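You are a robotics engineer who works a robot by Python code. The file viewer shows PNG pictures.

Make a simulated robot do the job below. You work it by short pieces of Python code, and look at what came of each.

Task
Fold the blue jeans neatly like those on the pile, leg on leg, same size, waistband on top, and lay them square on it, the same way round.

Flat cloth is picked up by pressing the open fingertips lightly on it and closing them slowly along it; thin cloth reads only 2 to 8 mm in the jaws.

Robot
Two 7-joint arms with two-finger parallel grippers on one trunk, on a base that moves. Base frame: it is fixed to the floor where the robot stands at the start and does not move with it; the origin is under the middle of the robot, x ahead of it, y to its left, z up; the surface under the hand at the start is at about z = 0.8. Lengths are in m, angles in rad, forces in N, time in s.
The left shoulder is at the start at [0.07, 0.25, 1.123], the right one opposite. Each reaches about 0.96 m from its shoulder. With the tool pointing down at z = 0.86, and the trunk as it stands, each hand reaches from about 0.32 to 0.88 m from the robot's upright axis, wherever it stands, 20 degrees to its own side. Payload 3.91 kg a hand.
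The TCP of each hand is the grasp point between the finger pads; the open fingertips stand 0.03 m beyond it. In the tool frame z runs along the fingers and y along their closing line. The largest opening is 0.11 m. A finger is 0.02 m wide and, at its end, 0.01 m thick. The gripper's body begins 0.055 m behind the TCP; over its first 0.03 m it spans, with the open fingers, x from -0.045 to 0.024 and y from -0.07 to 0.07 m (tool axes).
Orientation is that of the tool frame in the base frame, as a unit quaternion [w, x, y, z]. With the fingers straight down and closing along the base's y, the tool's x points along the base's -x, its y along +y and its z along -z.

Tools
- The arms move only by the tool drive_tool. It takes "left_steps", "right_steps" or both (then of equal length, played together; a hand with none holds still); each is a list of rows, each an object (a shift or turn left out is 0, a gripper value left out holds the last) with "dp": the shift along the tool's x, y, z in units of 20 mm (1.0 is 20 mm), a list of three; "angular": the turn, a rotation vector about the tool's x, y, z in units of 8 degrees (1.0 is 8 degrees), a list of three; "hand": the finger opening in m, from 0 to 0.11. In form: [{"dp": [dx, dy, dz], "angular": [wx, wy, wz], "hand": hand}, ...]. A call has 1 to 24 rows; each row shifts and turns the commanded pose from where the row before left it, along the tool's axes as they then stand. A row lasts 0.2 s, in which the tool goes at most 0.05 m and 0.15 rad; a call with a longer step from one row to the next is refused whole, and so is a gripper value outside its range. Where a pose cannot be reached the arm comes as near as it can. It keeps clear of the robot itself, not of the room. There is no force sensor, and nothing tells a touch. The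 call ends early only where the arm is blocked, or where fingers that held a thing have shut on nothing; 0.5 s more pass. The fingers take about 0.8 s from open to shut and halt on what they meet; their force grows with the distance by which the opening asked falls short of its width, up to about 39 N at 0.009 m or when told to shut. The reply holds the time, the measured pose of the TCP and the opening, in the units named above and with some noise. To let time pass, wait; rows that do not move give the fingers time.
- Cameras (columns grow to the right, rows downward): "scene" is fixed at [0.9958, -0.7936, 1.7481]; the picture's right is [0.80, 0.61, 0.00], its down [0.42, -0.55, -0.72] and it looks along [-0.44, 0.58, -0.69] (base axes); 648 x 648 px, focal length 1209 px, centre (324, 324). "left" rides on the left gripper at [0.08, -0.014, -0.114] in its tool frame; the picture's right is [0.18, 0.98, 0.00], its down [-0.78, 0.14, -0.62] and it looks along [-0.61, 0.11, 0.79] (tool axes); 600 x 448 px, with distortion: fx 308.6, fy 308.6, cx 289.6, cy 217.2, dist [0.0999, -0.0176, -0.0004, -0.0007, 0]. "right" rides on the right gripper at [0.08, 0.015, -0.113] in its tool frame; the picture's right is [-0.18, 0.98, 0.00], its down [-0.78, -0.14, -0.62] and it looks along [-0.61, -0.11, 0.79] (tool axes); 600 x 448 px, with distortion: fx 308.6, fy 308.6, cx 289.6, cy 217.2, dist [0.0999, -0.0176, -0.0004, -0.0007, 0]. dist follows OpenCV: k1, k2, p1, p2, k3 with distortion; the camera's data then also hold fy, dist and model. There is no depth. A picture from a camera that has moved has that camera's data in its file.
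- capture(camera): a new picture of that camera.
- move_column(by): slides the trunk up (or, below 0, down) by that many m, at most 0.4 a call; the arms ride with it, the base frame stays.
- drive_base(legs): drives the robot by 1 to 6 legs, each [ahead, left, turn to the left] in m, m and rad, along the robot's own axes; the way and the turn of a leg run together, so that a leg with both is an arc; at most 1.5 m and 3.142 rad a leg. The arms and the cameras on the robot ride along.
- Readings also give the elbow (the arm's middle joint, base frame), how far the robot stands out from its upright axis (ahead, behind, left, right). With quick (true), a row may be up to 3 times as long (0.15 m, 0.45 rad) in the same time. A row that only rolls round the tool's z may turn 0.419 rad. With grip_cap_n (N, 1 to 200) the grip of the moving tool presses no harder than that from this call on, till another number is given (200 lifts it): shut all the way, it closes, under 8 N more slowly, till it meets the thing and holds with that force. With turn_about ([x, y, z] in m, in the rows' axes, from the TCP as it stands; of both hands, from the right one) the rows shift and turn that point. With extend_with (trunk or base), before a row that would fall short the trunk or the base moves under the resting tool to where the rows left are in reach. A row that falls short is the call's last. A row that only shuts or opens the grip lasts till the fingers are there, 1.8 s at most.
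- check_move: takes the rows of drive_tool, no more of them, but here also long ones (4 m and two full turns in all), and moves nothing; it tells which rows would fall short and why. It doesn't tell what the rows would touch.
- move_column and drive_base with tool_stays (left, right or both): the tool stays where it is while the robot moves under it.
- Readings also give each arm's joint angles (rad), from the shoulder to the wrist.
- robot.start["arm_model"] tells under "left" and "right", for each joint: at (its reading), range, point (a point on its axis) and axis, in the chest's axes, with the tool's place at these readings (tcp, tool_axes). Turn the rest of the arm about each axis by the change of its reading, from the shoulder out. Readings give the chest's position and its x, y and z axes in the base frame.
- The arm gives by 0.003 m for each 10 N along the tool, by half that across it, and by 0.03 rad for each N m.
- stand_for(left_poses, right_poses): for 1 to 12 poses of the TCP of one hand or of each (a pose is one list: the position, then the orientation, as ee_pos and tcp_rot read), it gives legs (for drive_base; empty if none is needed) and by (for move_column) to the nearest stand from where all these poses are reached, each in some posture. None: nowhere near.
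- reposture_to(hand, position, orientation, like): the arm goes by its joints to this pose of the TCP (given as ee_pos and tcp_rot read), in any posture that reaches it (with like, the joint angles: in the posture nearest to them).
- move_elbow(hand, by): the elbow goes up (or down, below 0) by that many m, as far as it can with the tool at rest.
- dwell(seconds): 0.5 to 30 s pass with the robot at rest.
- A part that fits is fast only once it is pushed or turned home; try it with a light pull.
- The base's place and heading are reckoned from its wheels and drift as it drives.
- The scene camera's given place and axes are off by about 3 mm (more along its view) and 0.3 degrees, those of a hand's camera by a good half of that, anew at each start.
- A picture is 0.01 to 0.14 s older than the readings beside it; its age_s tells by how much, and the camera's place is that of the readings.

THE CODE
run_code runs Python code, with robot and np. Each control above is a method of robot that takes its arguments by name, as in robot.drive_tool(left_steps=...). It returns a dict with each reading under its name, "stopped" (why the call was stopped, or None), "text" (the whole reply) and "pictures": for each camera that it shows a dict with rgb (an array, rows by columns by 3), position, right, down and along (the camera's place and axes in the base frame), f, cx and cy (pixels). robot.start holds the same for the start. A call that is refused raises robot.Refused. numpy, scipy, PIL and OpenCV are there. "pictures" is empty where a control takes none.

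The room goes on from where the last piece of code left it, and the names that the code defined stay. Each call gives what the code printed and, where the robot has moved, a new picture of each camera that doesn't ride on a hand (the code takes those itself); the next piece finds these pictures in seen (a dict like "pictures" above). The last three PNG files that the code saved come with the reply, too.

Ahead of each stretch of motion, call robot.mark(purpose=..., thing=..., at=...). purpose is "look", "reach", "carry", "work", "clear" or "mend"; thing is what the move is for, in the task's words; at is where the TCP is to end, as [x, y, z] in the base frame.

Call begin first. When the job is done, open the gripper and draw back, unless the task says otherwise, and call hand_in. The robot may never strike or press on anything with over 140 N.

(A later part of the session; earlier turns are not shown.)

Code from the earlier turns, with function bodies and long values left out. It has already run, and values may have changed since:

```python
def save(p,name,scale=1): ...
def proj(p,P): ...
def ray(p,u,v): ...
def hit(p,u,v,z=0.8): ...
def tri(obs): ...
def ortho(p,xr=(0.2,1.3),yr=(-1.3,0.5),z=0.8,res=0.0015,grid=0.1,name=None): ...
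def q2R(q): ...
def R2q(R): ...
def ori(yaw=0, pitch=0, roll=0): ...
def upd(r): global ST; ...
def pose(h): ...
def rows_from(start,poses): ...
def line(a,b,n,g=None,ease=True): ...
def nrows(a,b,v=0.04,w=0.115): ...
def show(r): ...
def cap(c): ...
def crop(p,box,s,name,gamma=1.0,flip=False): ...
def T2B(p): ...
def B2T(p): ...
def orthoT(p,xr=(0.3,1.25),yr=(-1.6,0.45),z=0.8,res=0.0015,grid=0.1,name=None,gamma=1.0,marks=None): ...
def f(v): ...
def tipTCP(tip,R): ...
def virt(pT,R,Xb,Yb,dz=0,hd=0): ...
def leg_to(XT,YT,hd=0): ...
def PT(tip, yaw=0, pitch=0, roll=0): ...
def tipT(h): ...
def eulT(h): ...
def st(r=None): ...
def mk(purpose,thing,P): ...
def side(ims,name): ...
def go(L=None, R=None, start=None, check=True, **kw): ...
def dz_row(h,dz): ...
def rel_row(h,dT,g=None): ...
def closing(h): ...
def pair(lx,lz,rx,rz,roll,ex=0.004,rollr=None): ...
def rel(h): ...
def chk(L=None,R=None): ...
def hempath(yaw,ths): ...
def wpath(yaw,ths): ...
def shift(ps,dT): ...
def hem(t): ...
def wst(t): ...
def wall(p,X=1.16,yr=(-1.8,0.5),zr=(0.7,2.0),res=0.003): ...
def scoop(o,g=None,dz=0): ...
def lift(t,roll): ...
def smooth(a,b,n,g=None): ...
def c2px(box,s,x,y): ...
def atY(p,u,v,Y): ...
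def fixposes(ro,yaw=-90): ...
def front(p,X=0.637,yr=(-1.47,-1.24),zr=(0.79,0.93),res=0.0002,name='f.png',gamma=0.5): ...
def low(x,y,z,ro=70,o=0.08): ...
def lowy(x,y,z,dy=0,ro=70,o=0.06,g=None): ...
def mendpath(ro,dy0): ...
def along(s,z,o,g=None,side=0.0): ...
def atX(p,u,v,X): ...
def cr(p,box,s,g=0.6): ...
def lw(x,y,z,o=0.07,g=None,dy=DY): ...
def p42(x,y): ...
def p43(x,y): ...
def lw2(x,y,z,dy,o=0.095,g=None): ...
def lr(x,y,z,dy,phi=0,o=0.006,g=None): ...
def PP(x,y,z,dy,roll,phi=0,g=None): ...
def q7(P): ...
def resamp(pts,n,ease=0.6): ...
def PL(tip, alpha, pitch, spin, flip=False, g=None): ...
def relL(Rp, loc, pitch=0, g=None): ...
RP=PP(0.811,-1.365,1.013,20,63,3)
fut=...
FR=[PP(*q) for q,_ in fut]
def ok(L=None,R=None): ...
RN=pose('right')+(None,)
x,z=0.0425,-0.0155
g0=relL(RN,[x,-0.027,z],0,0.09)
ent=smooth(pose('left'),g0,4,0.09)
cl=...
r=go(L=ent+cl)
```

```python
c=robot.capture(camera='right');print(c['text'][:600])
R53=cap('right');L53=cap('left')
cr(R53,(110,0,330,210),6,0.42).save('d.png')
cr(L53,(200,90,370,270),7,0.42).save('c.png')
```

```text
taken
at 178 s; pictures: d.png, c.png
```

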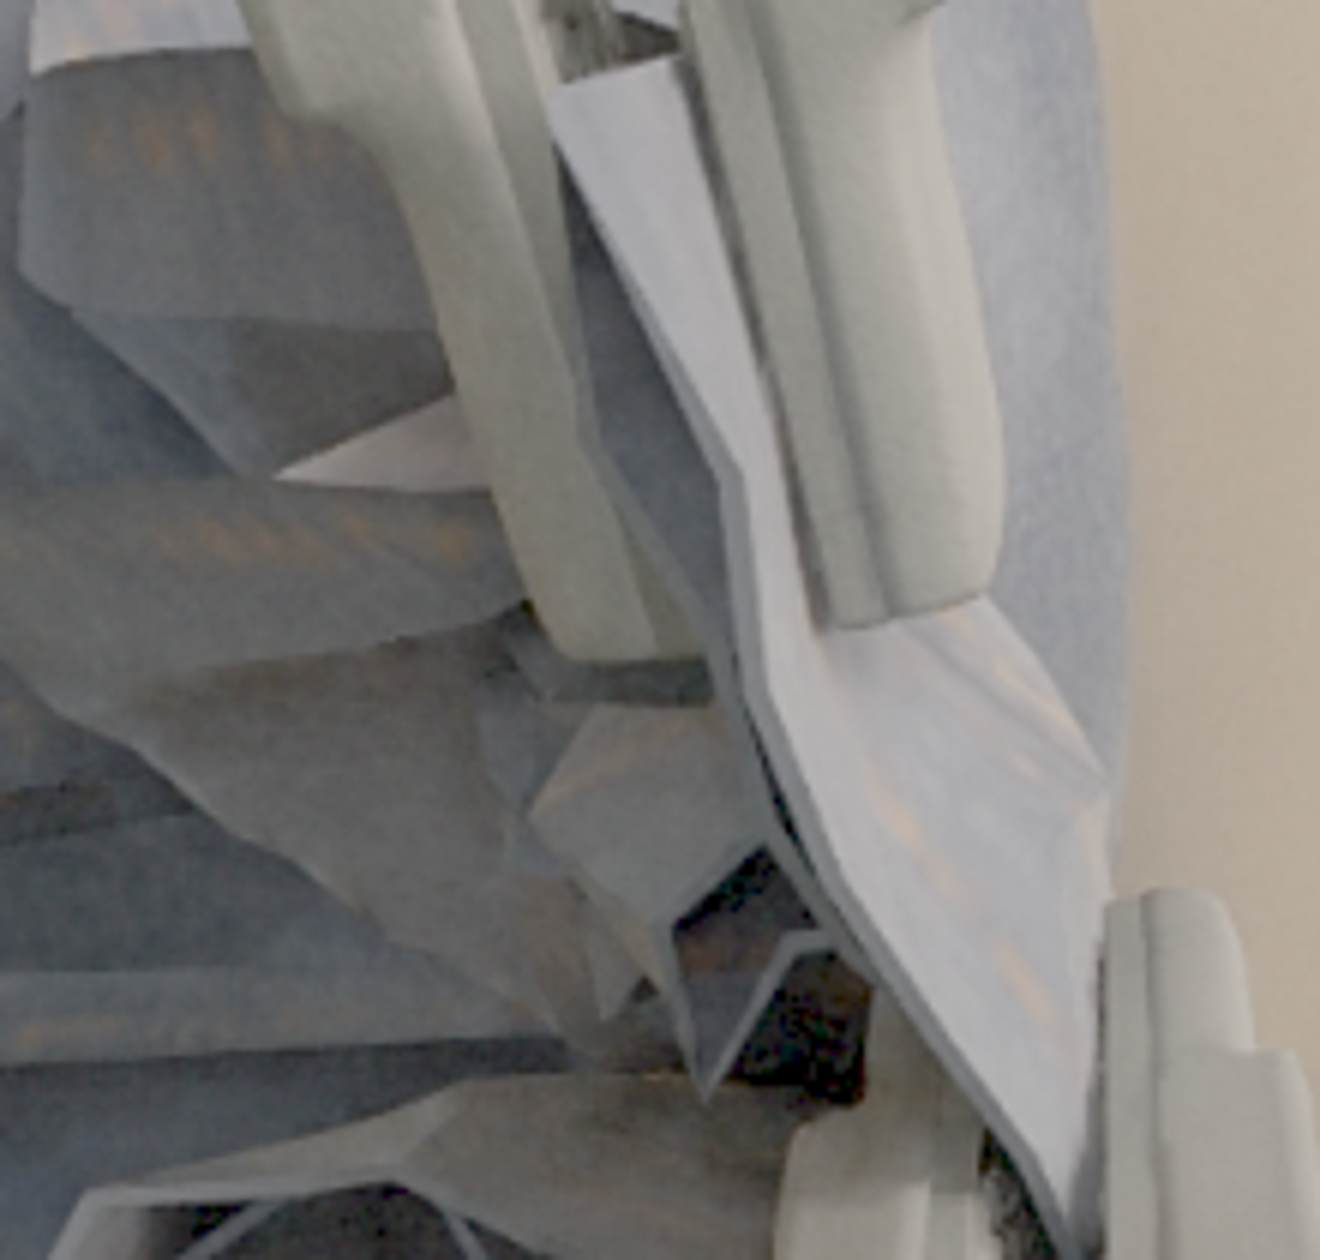

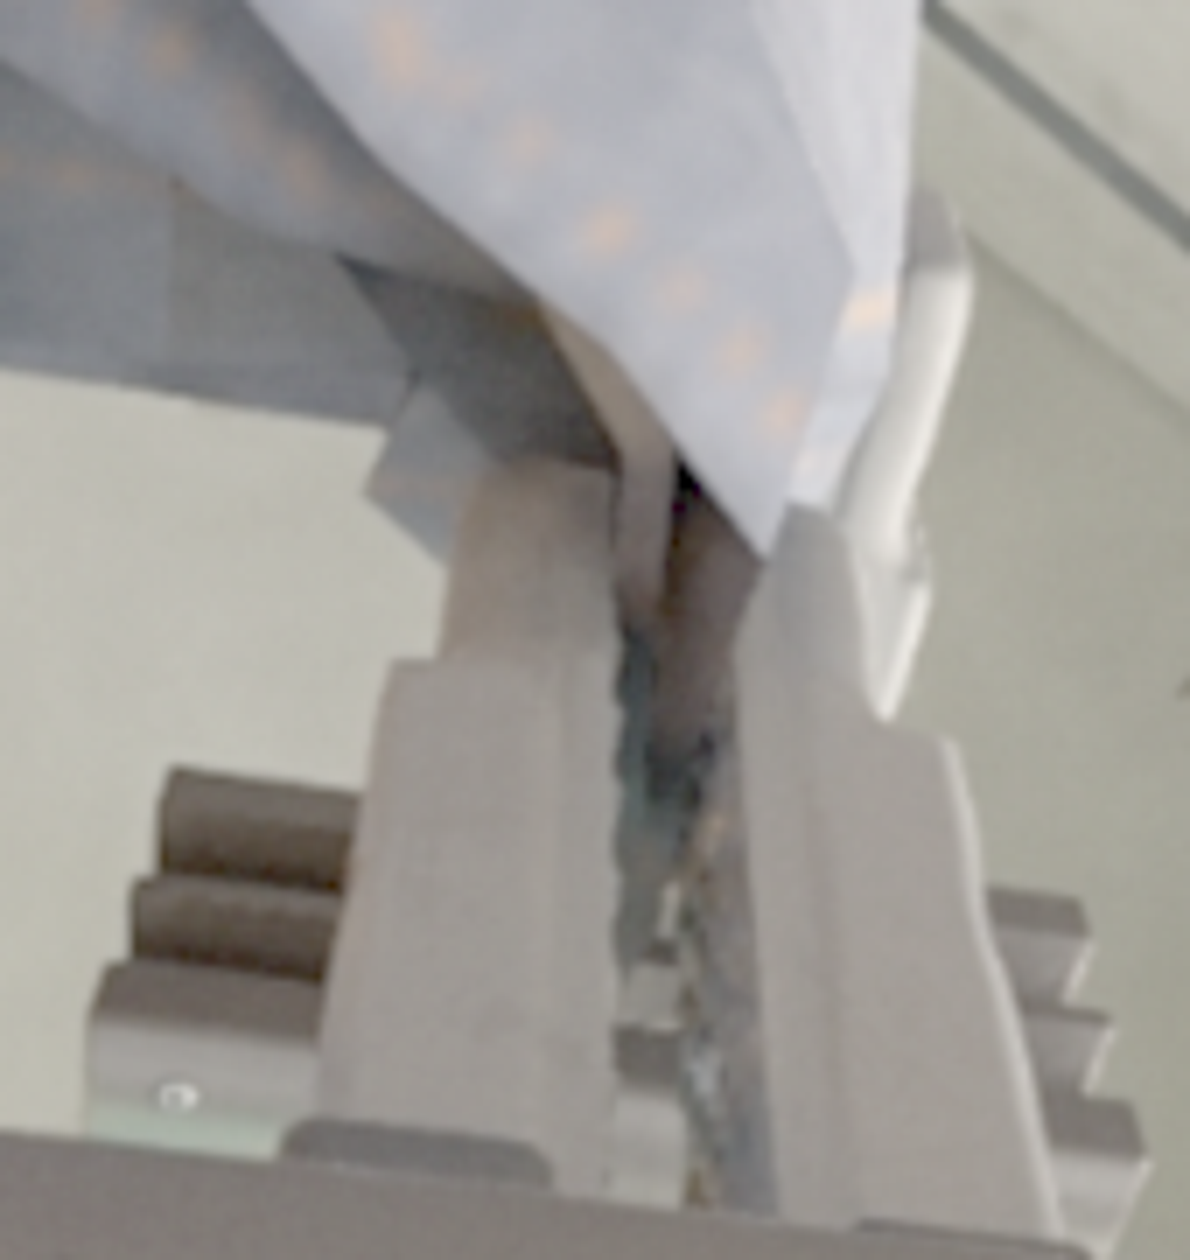

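```python
op=[relL(RN,[0.046,-0.016,-0.017],0,0.075),relL(RN,[0.050,-0.026,-0.018],0,0.075),relL(RN,[0.047,-0.035,-0.019],0,0.075),relL(RN,[0.043,-0.036,-0.019],0,0.075)]
mk('mend','blue jeans (left corner of the waistband)',op[-1])
r=go(L=op,grip_cap_n=200)
if r:
    st(r);print(r['stopped'])
    R54=cap('right');L54=cap('left')
    cr(R54,(60,0,330,210),5,0.45).save('d.png');cr(L54,(170,70,400,280),5,0.5).save('c.png')
```

```text
left tip [ 0.7649 -1.3343  0.9929] ypr [-160.    26.5   87. ] open 0.0747 elbow [ 0.45 -0.84  1.02] q [1.014, -0.344, -1.037, 0.695, 2.161, -0.353, -2.585]
  right tip [ 0.8105 -1.3652  1.0134] ypr [-71.3  -2.6  63.2] open 0.0073 elbow [ 0.27 -1.52  1.04] q [0.621, 1.002, -0.48, 1.635, -1.977, 0.696, -1.573]
  t 179.7 chest z 1.211
None
at 180 s; pictures: scene, d.png, c.png
```

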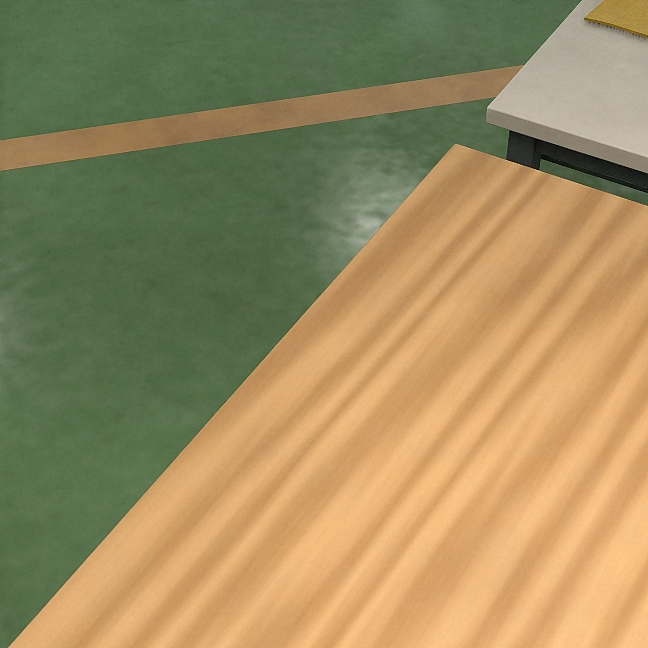

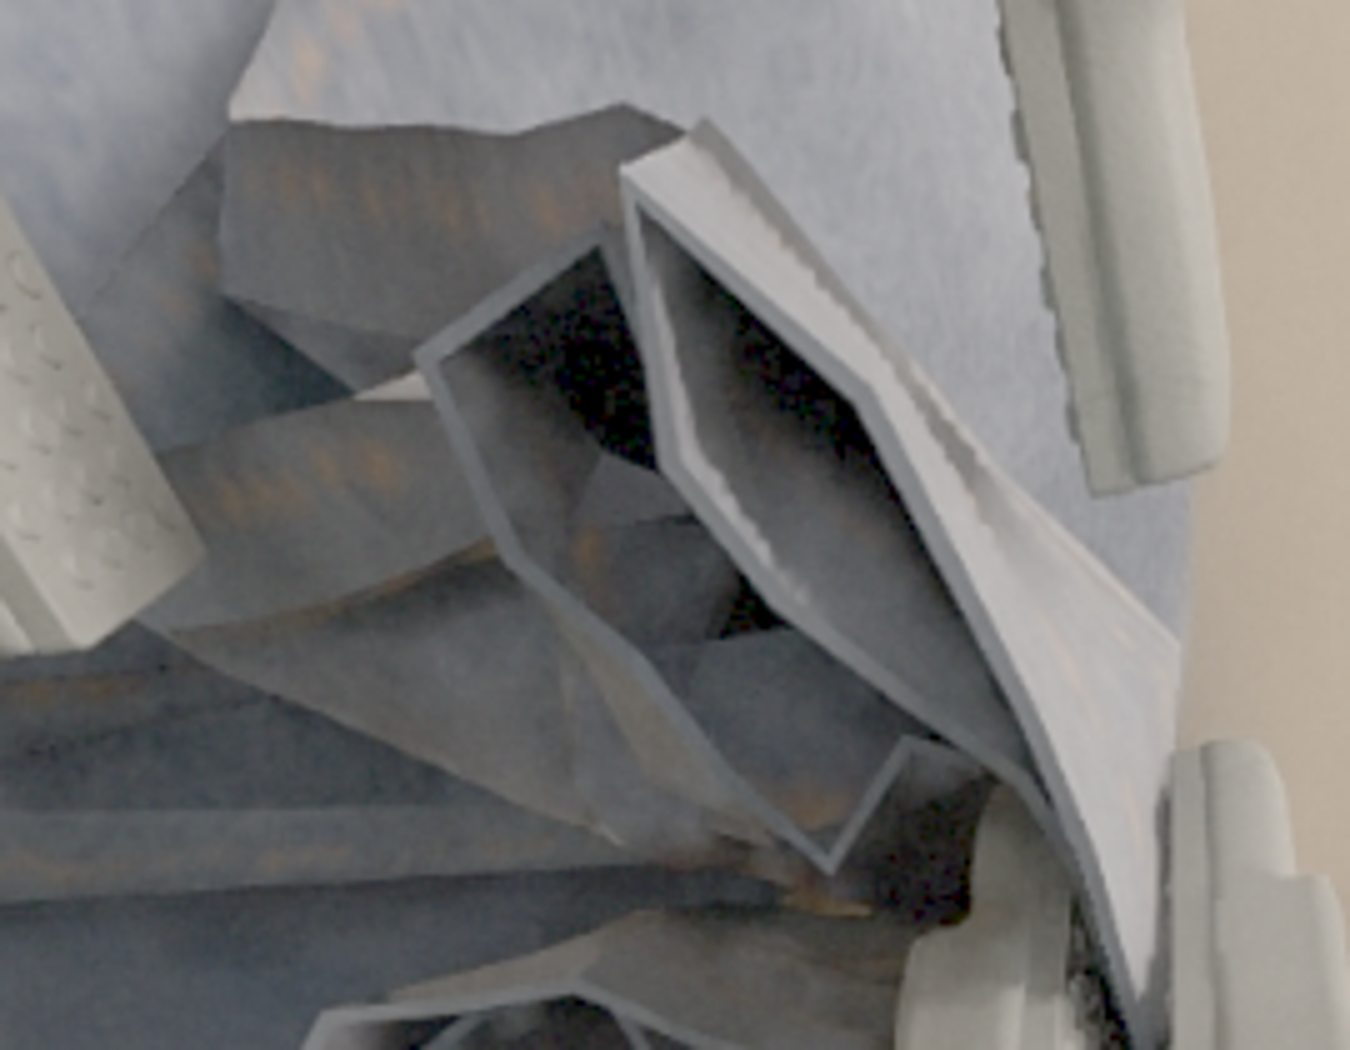

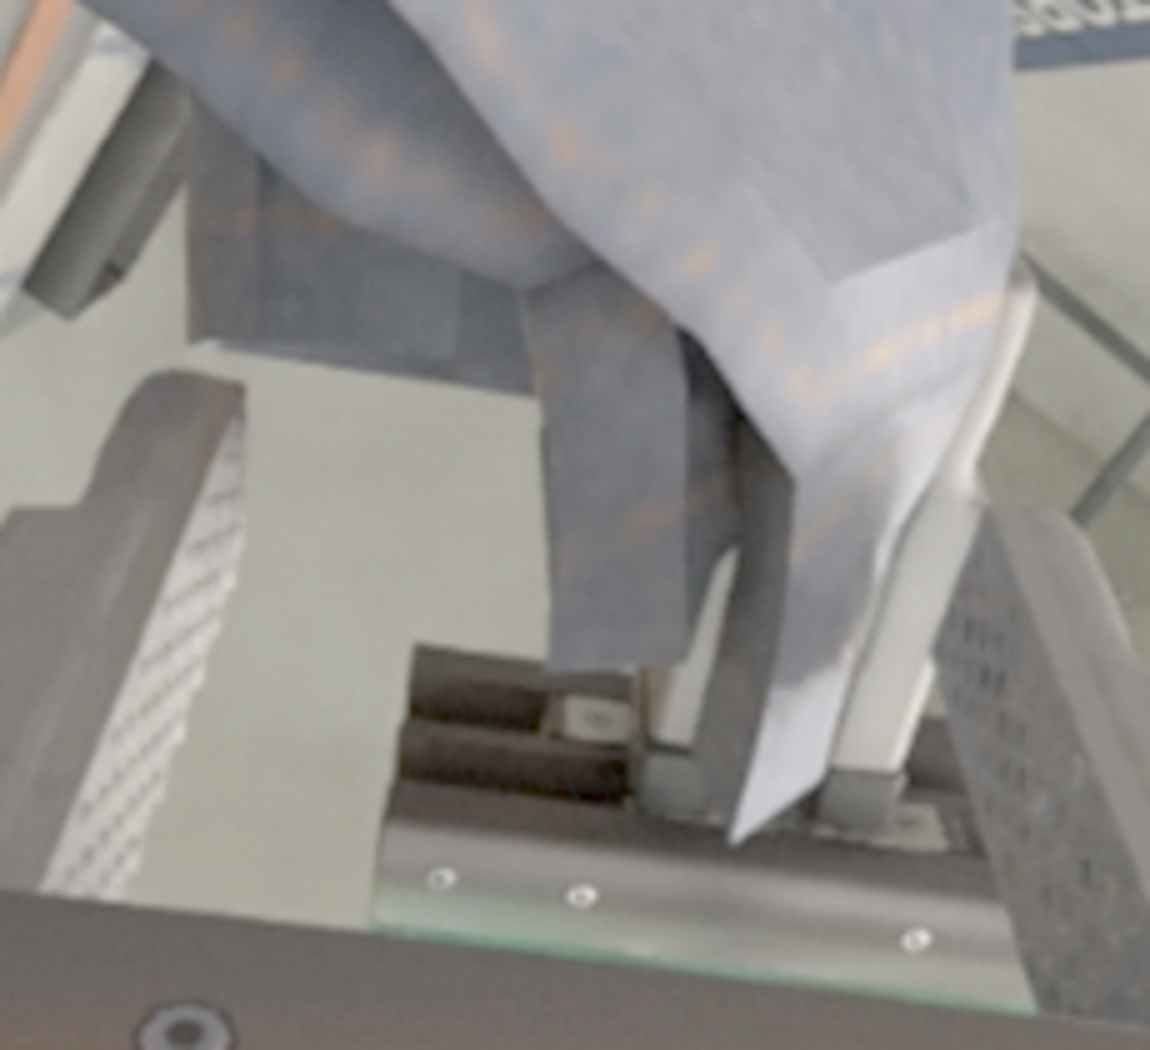

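```python
pR,RR=pose('right');tipR=pR+0.03*RR.apply([0,0,1])
pL,RL_=pose('left');tipL=pL+0.03*RL_.apply([0,0,1])
cs=[((622,165),(735,845)),((705,118),(793,480)),((600,243),(686,663)),((415,355),(549,670)),((420,372),(525,293))]
for a,b in cs:
    X,e=tri([(R54,60+a[0]/5,a[1]/5),(L54,170+b[0]/5,70+b[1]/5)]);print(B2T(X).round(3),np.round(e,4),'R-local',RR.inv().apply(X-tipR).round(3),'L-local',RL_.inv().apply(X-tipL).round(3))
print('left tip in R',RR.inv().apply(tipL-tipR).round(4))
def onz(p,u,v,z):
    o=RR.inv().apply(np.array(p['position'])-tipR);d=RR.inv().apply(ray(p,u,v));return (o+d*(z-o[2])/d[2]).round(3)
for a in [(510,560),(640,665),(830,872),(905,738)]: print(a,onz(R54,60+a[0]/5,a[1]/5,-0.03))
print('left lower pad tip corners',onz(R54,60+205/5,550/5,-0.009),onz(R54,60+85/5,648/5,-0.029))
```

```text
[ 0.746 -1.313  1.02 ] [0. 0.] R-local [ 0.07  -0.017 -0.041] L-local [-0.021  0.018 -0.027]
[ 0.779 -1.303  0.997] [0.0003 0.0003] R-local [ 0.068 -0.022 -0.001] L-local [ 0.019  0.013 -0.025]
[ 0.759 -1.314  1.004] [0. 0.] R-local [ 0.065 -0.026 -0.023] L-local [-0.004  0.009 -0.022]
[ 0.75  -1.321  0.995] [0.0002 0.0002] R-local [ 0.061 -0.038 -0.029] L-local [-0.01  -0.003 -0.018]
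[ 0.775 -1.318  0.97 ] [0.0041 0.0041] R-local [ 0.054 -0.05   0.004] L-local [ 0.024 -0.015 -0.011]
left tip in R [ 0.0429 -0.0351 -0.0196]
(510, 560) [ 0.048 -0.038 -0.03 ]
(640, 665) [ 0.039 -0.032 -0.03 ]
(830, 872) [ 0.019 -0.024 -0.03 ]
(905, 738) [ 0.03  -0.014 -0.03 ]
left lower pad tip corners [ 0.046 -0.072 -0.009] [ 0.046 -0.072 -0.029]
at 180 s; pictures: none, as the robot has not moved
```

```python
cl=[relL(RN,[x,y,z],0,o) for x,y,z,o in [(0.0428,-0.024,-0.019,0.068),(0.0428,-0.010,-0.019,0.062),(0.0440,-0.004,-0.019,0.058),(0.0470,0.000,-0.020,0.052),(0.0490,-0.003,-0.020,0.038),(0.0500,-0.007,-0.020,0.024),(0.0505,-0.009,-0.020,0.012),(0.0505,-0.010,-0.020,0.0)]]
cl+=[cl[-1]]
r=go(L=cl)
if r:
    st(r);print(r['stopped'])
    R55=cap('right');L55=cap('left')
    cr(R55,(60,0,330,210),5,0.45).save('d.png');cr(L55,(170,70,400,280),5,0.5).save('c.png')
```

```text
left tip [ 0.7734 -1.3241  1.0167] ypr [-160.3   26.6   87.6] open 0.0062 elbow [ 0.46 -0.83  1.03] q [1.047, -0.311, -1.047, 0.74, 2.129, -0.351, -2.499]
  right tip [ 0.8104 -1.3648  1.0134] ypr [-71.3  -2.6  63.2] open 0.0073 elbow [ 0.27 -1.52  1.04] q [0.621, 1.002, -0.48, 1.637, -1.977, 0.695, -1.571]
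  t 181.6 chest z 1.211
None
at 182 s; pictures: scene, d.png, c.png
```

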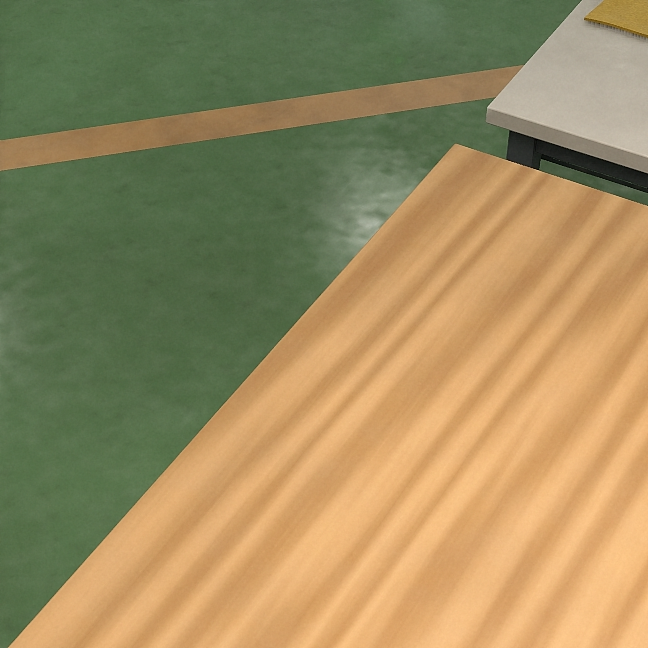

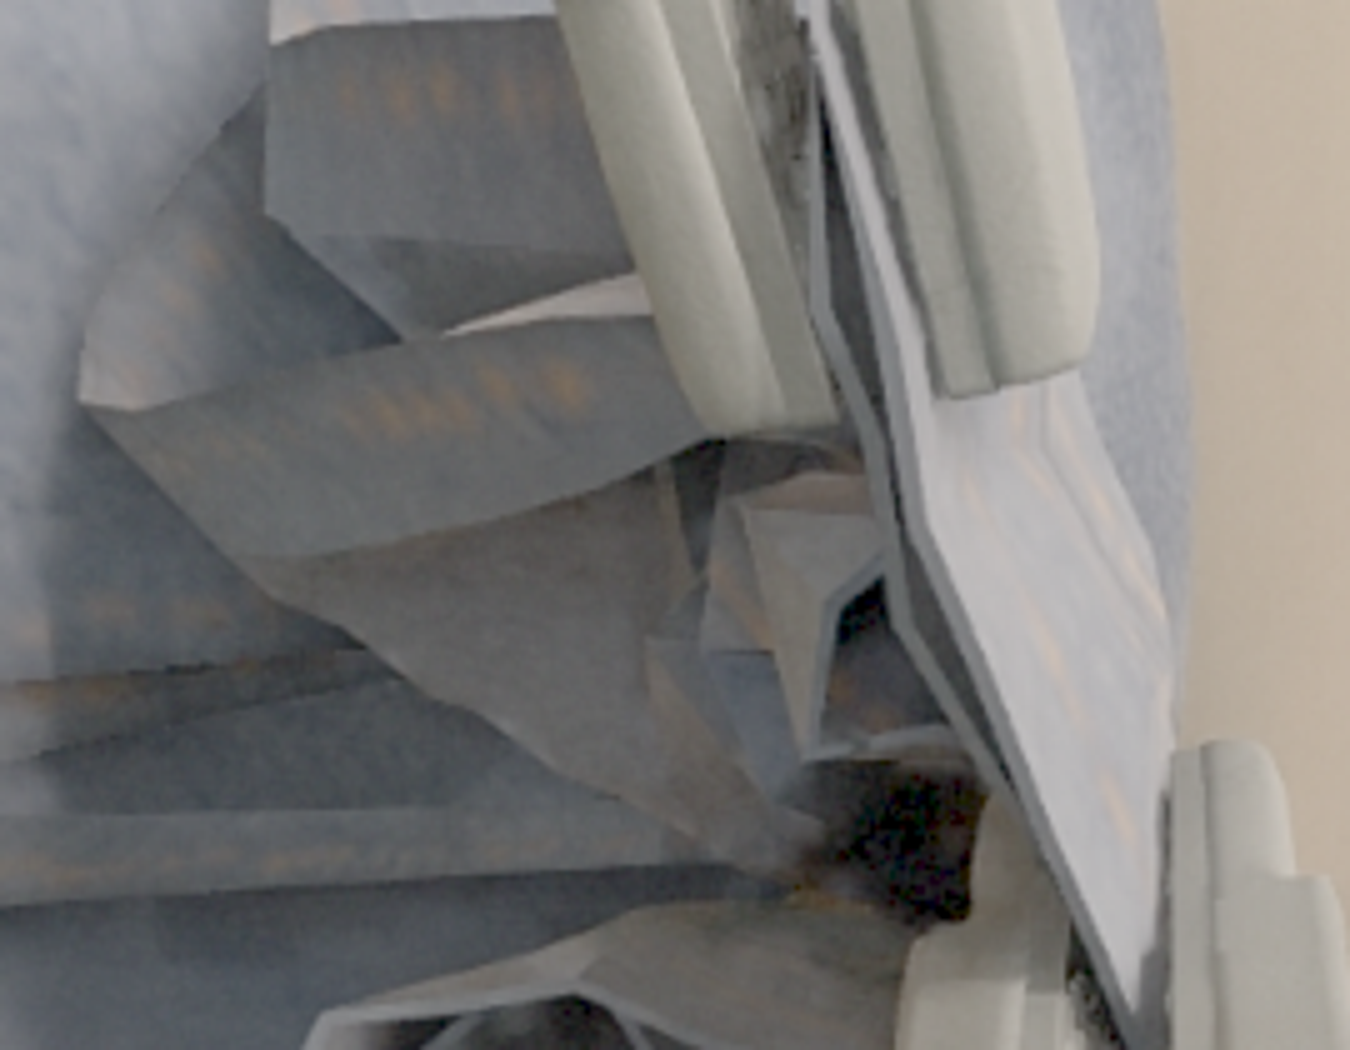

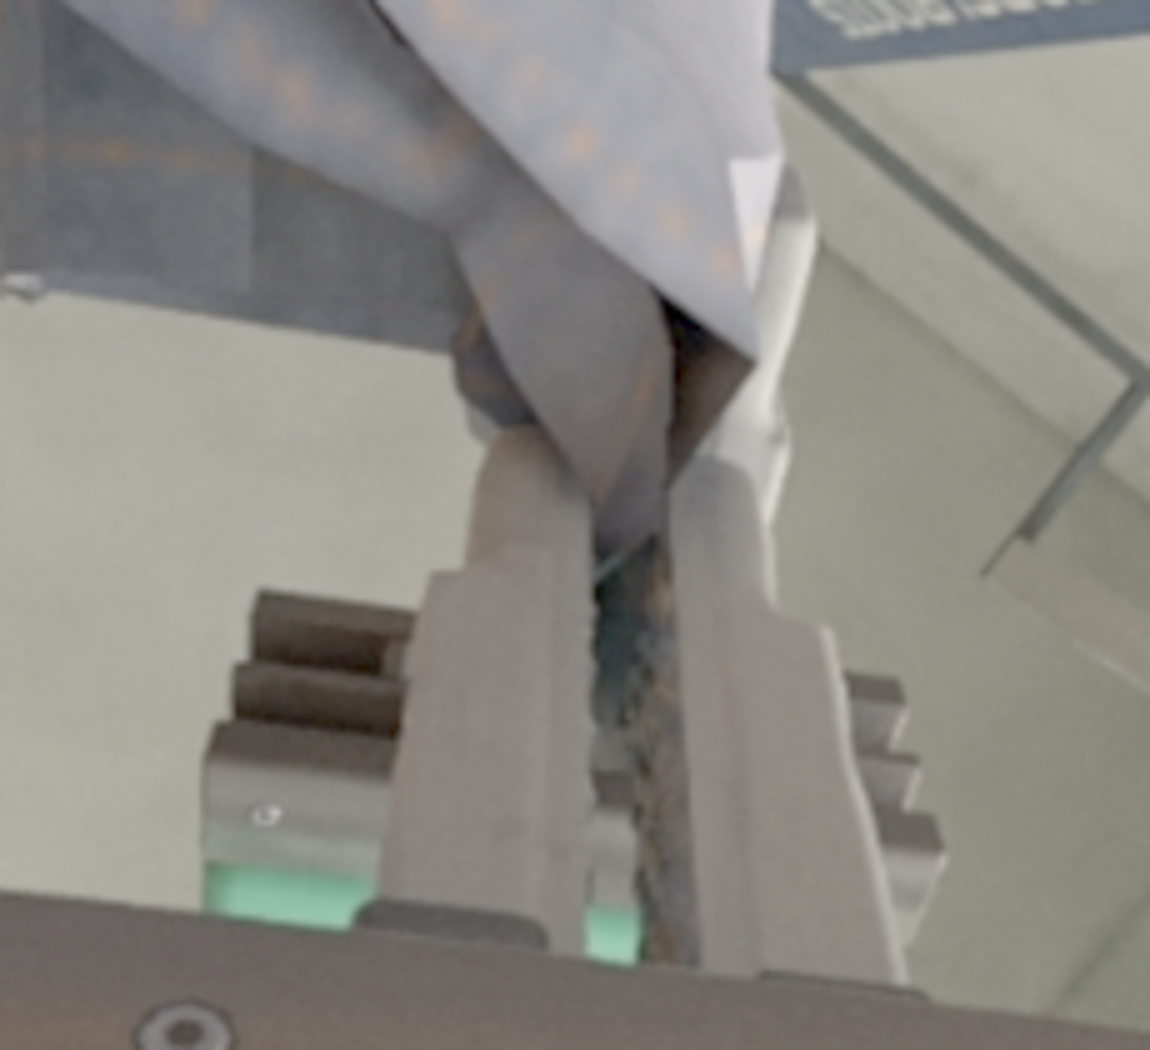

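```python
def pair(q):
    # q: right tip x,y,z, dy, roll, phi, left's relative pitch, left's y offset
    P=PP(*q[:6]);return P,relL(P,[0.0508,q[7],-0.020],q[6])
d1=[(0.8104,-1.3648,1.0134,20,63,3,0,-0.010),(0.785,-1.374,0.985,20,64,3,8,-0.009),(0.762,-1.381,0.955,20,66,4,16,-0.008),(0.746,-1.383,0.930,20,68,5,21,-0.007)]
d2=[(0.746,-1.383,0.930,20,68,5,21,-0.007),(0.722,-1.366,0.913,15,69,6,22,-0.006),(0.702,-1.341,0.904,10,69,6,22,-0.006),(0.692,-1.316,0.900,5,69,6,22,-0.006),(0.688,-1.294,0.898,1,69,6,22,-0.006)]
A=[pair(q) for q in resamp(d1,7)];B=[pair(q) for q in resamp(d2,10)]
t=ok(L=[a[1] for a in A+B],R=[a[0] for a in A+B]);print(t)
if t=='ok':
    mk('mend','blue jeans (lay the waist third square)',B[-1][0])
    r=go(L=[a[1] for a in A],R=[a[0] for a in A]);st(r);print(r['stopped'])
    R56=cap('right');L56=cap('left');cr(R56,(0,0,600,448),2,0.55).save('r.png');cr(L56,(0,0,600,448),2,0.7).save('l.png')
```

```text
ok
  left tip [ 0.7106 -1.3408  0.9346] ypr [-159.8   22.    64. ] open 0.0062 elbow [ 0.48 -0.83  1.08] q [1.216, -0.291, -1.508, 0.771, 1.998, -0.421, -2.023]
  right tip [ 0.7463 -1.383   0.93  ] ypr [-72.1  -4.5  68. ] open 0.0073 elbow [ 0.19 -1.55  1.04] q [0.264, 1.105, -0.401, 1.724, -1.955, 0.351, -1.573]
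  t 183.7 chest z 1.2108
None
at 184 s; pictures: scene, r.png, l.png
```

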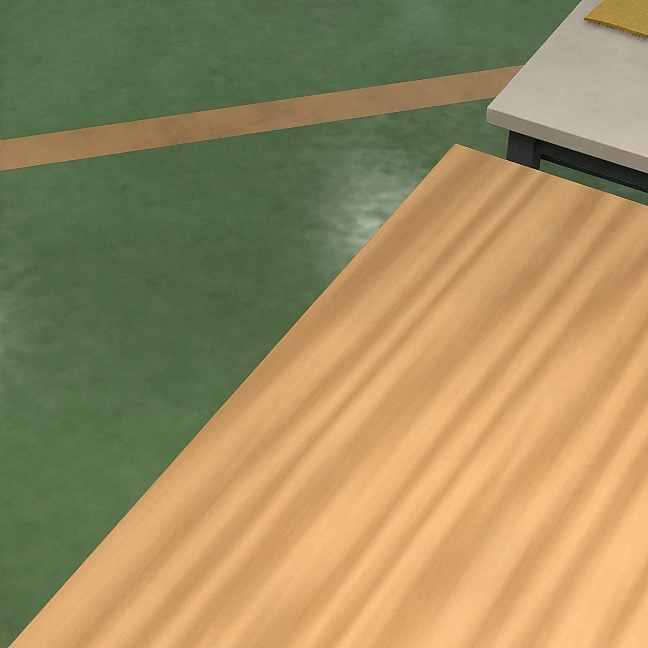

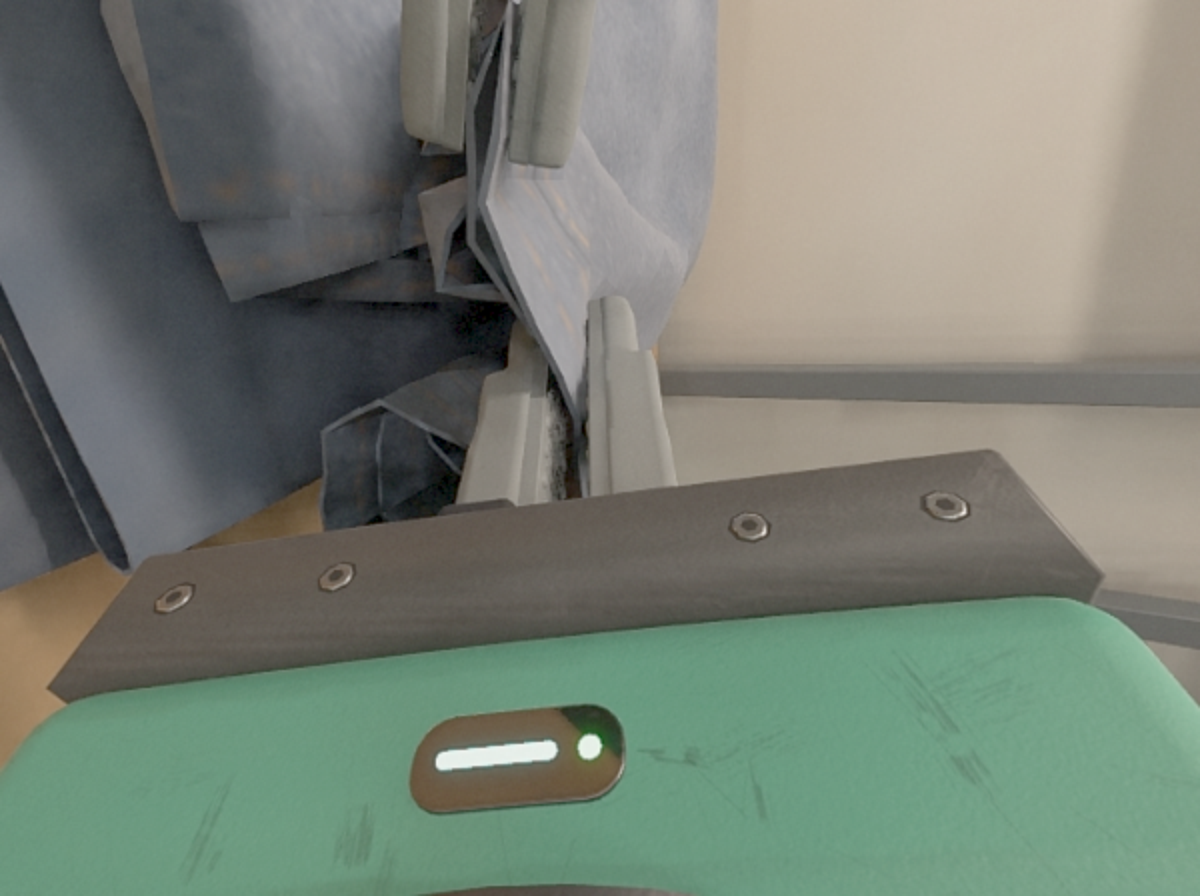

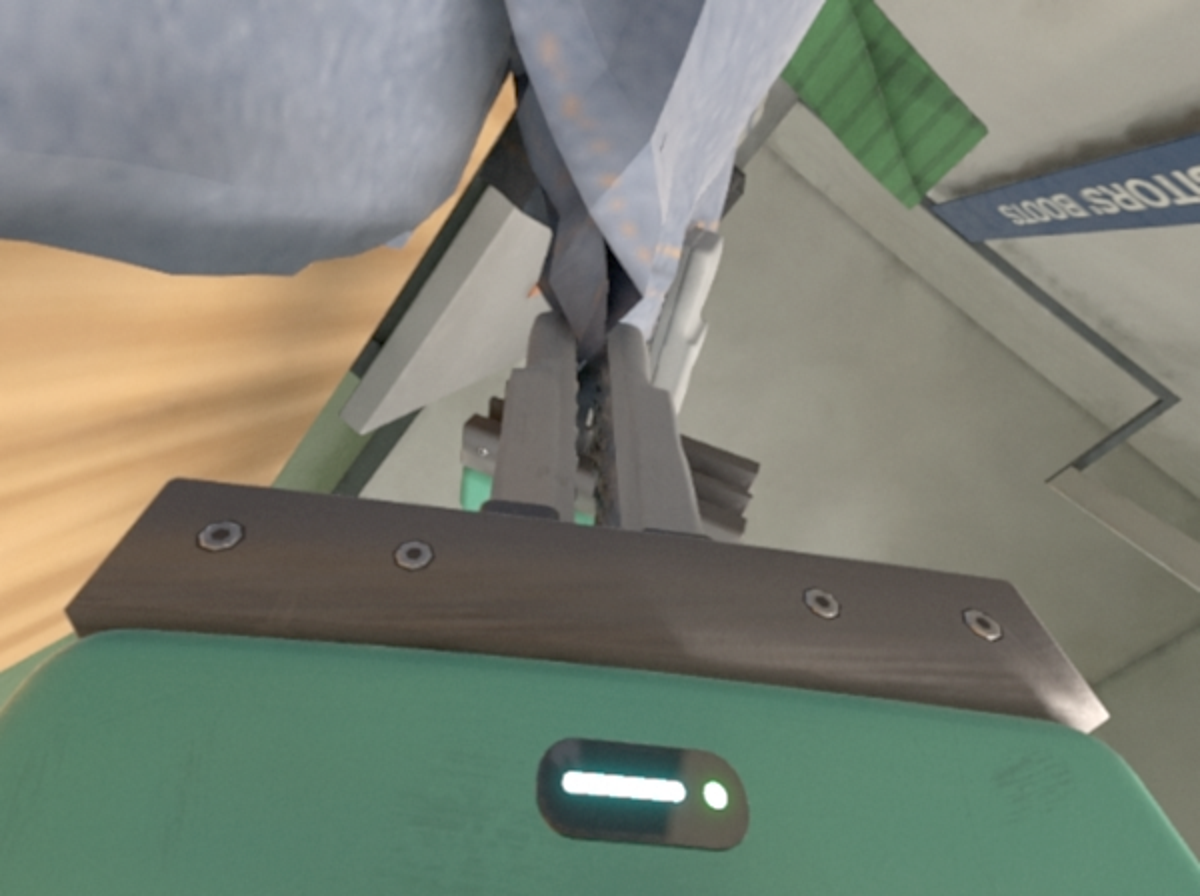

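```python
for u,v in [(383,400),(322,432),(322,528),(130,572)]:
    print((u,v),B2T(hit(R56,u/2,v/2,0.857)).round(3),B2T(hit(R56,u/2,v/2,0.84)).round(3))
r=go(L=[a[1] for a in B],R=[a[0] for a in B],start={'left':A[-1][1][:2],'right':A[-1][0][:2]});st(r);print(r['stopped'])
R57=cap('right');L57=cap('left');cr(R57,(0,0,600,448),2,0.55).save('r.png');cr(L57,(0,0,600,448),2,0.7).save('l.png')
```

```text
(383, 400) [ 0.746 -1.401  0.857] [ 0.763 -1.407  0.84 ]
(322, 432) [ 0.721 -1.403  0.857] [ 0.735 -1.408  0.84 ]
(322, 528) [ 0.712 -1.429  0.857] [ 0.725 -1.438  0.84 ]
(130, 572) [ 0.666 -1.414  0.857] [ 0.673 -1.421  0.84 ]
  left tip [ 0.6675 -1.2425  0.9044] ypr [-178.8   21.1   61.9] open 0.0061 elbow [ 0.49 -0.74  1.05] q [1.141, -0.075, -1.417, 0.956, 2.129, -0.77, -2.382]
  right tip [ 0.6883 -1.2933  0.8985] ypr [-91.1  -5.6  68.7] open 0.0073 elbow [ 0.14 -1.3   0.83] q [-0.014, 0.278, 0.105, 2.051, -2.855, 0.841, -1.442]
  t 186.1 chest z 1.2116
None
at 186 s; pictures: scene, r.png, l.png
```

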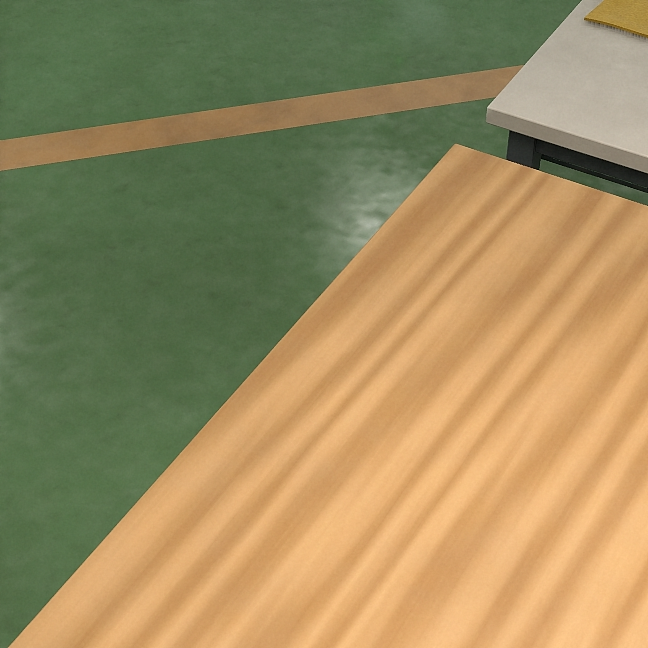

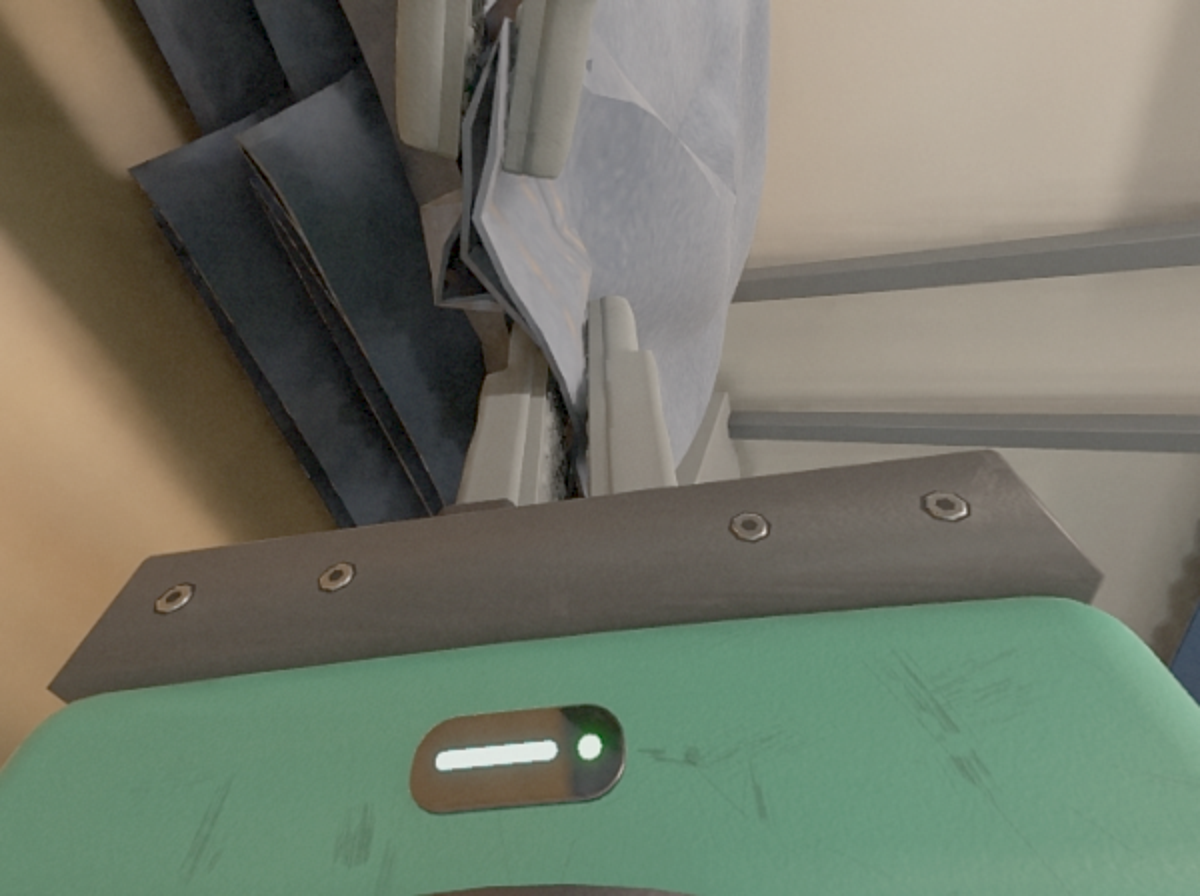

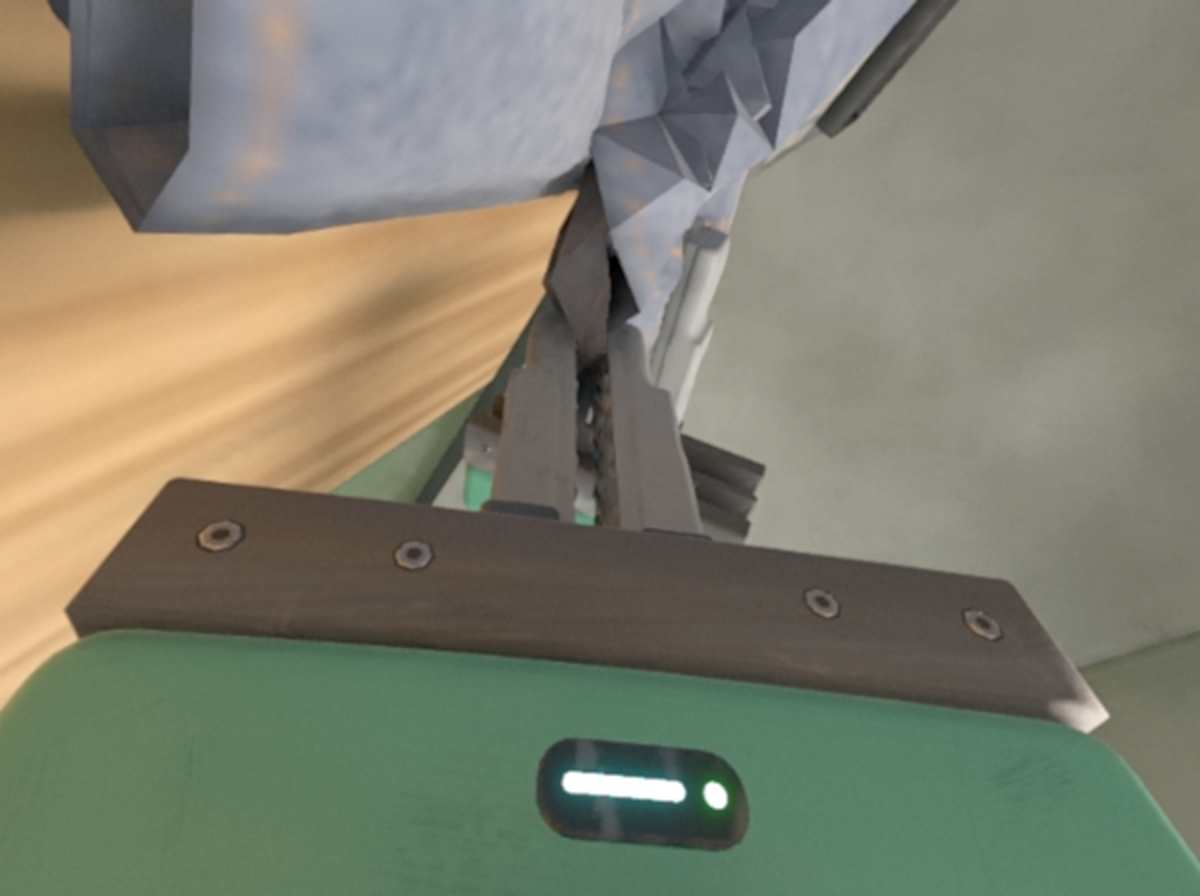

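```python
cr(L57,(260,0,470,180),6,0.8).save('c.png');cr(R57,(230,0,420,260),5,0.9).save('d.png')
for u,v in [(595,130),(615,55),(625,0),(590,165),(140,230),(190,0),(575,190)]:
    print((u,v),B2T(hit(L57,u/2,v/2,0.885)).round(3),B2T(hit(L57,u/2,v/2,0.895)).round(3))
print(B2T(np.array(L57['position'])).round(3),B2T(np.array(R57['position'])).round(3))
orthoT(L57,xr=(0.62,0.86),yr=(-1.45,-1.10),z=0.888,res=0.0003,grid=0.02,gamma=0.8,name='o.png')
```

```text
(595, 130) [ 0.715 -1.232  0.885] [ 0.725 -1.203  0.895]
(615, 55) [ 0.729 -1.223  0.885] [ 0.736 -1.196  0.895]
(625, 0) [ 0.737 -1.216  0.885] [ 0.743 -1.19   0.895]
(590, 165) [ 0.706 -1.24   0.885] [ 0.718 -1.209  0.895]
(140, 230) [ 0.714 -1.142  0.885] [ 0.725 -1.134  0.895]
(190, 0) [ 0.733 -1.145  0.885] [ 0.739 -1.136  0.895]
(575, 190) [ 0.699 -1.239  0.885] [ 0.714 -1.208  0.895]
[ 0.759 -1.108  0.927] [ 0.561 -1.22   0.972]
at 186 s; pictures: c.png, d.png, o.png
```

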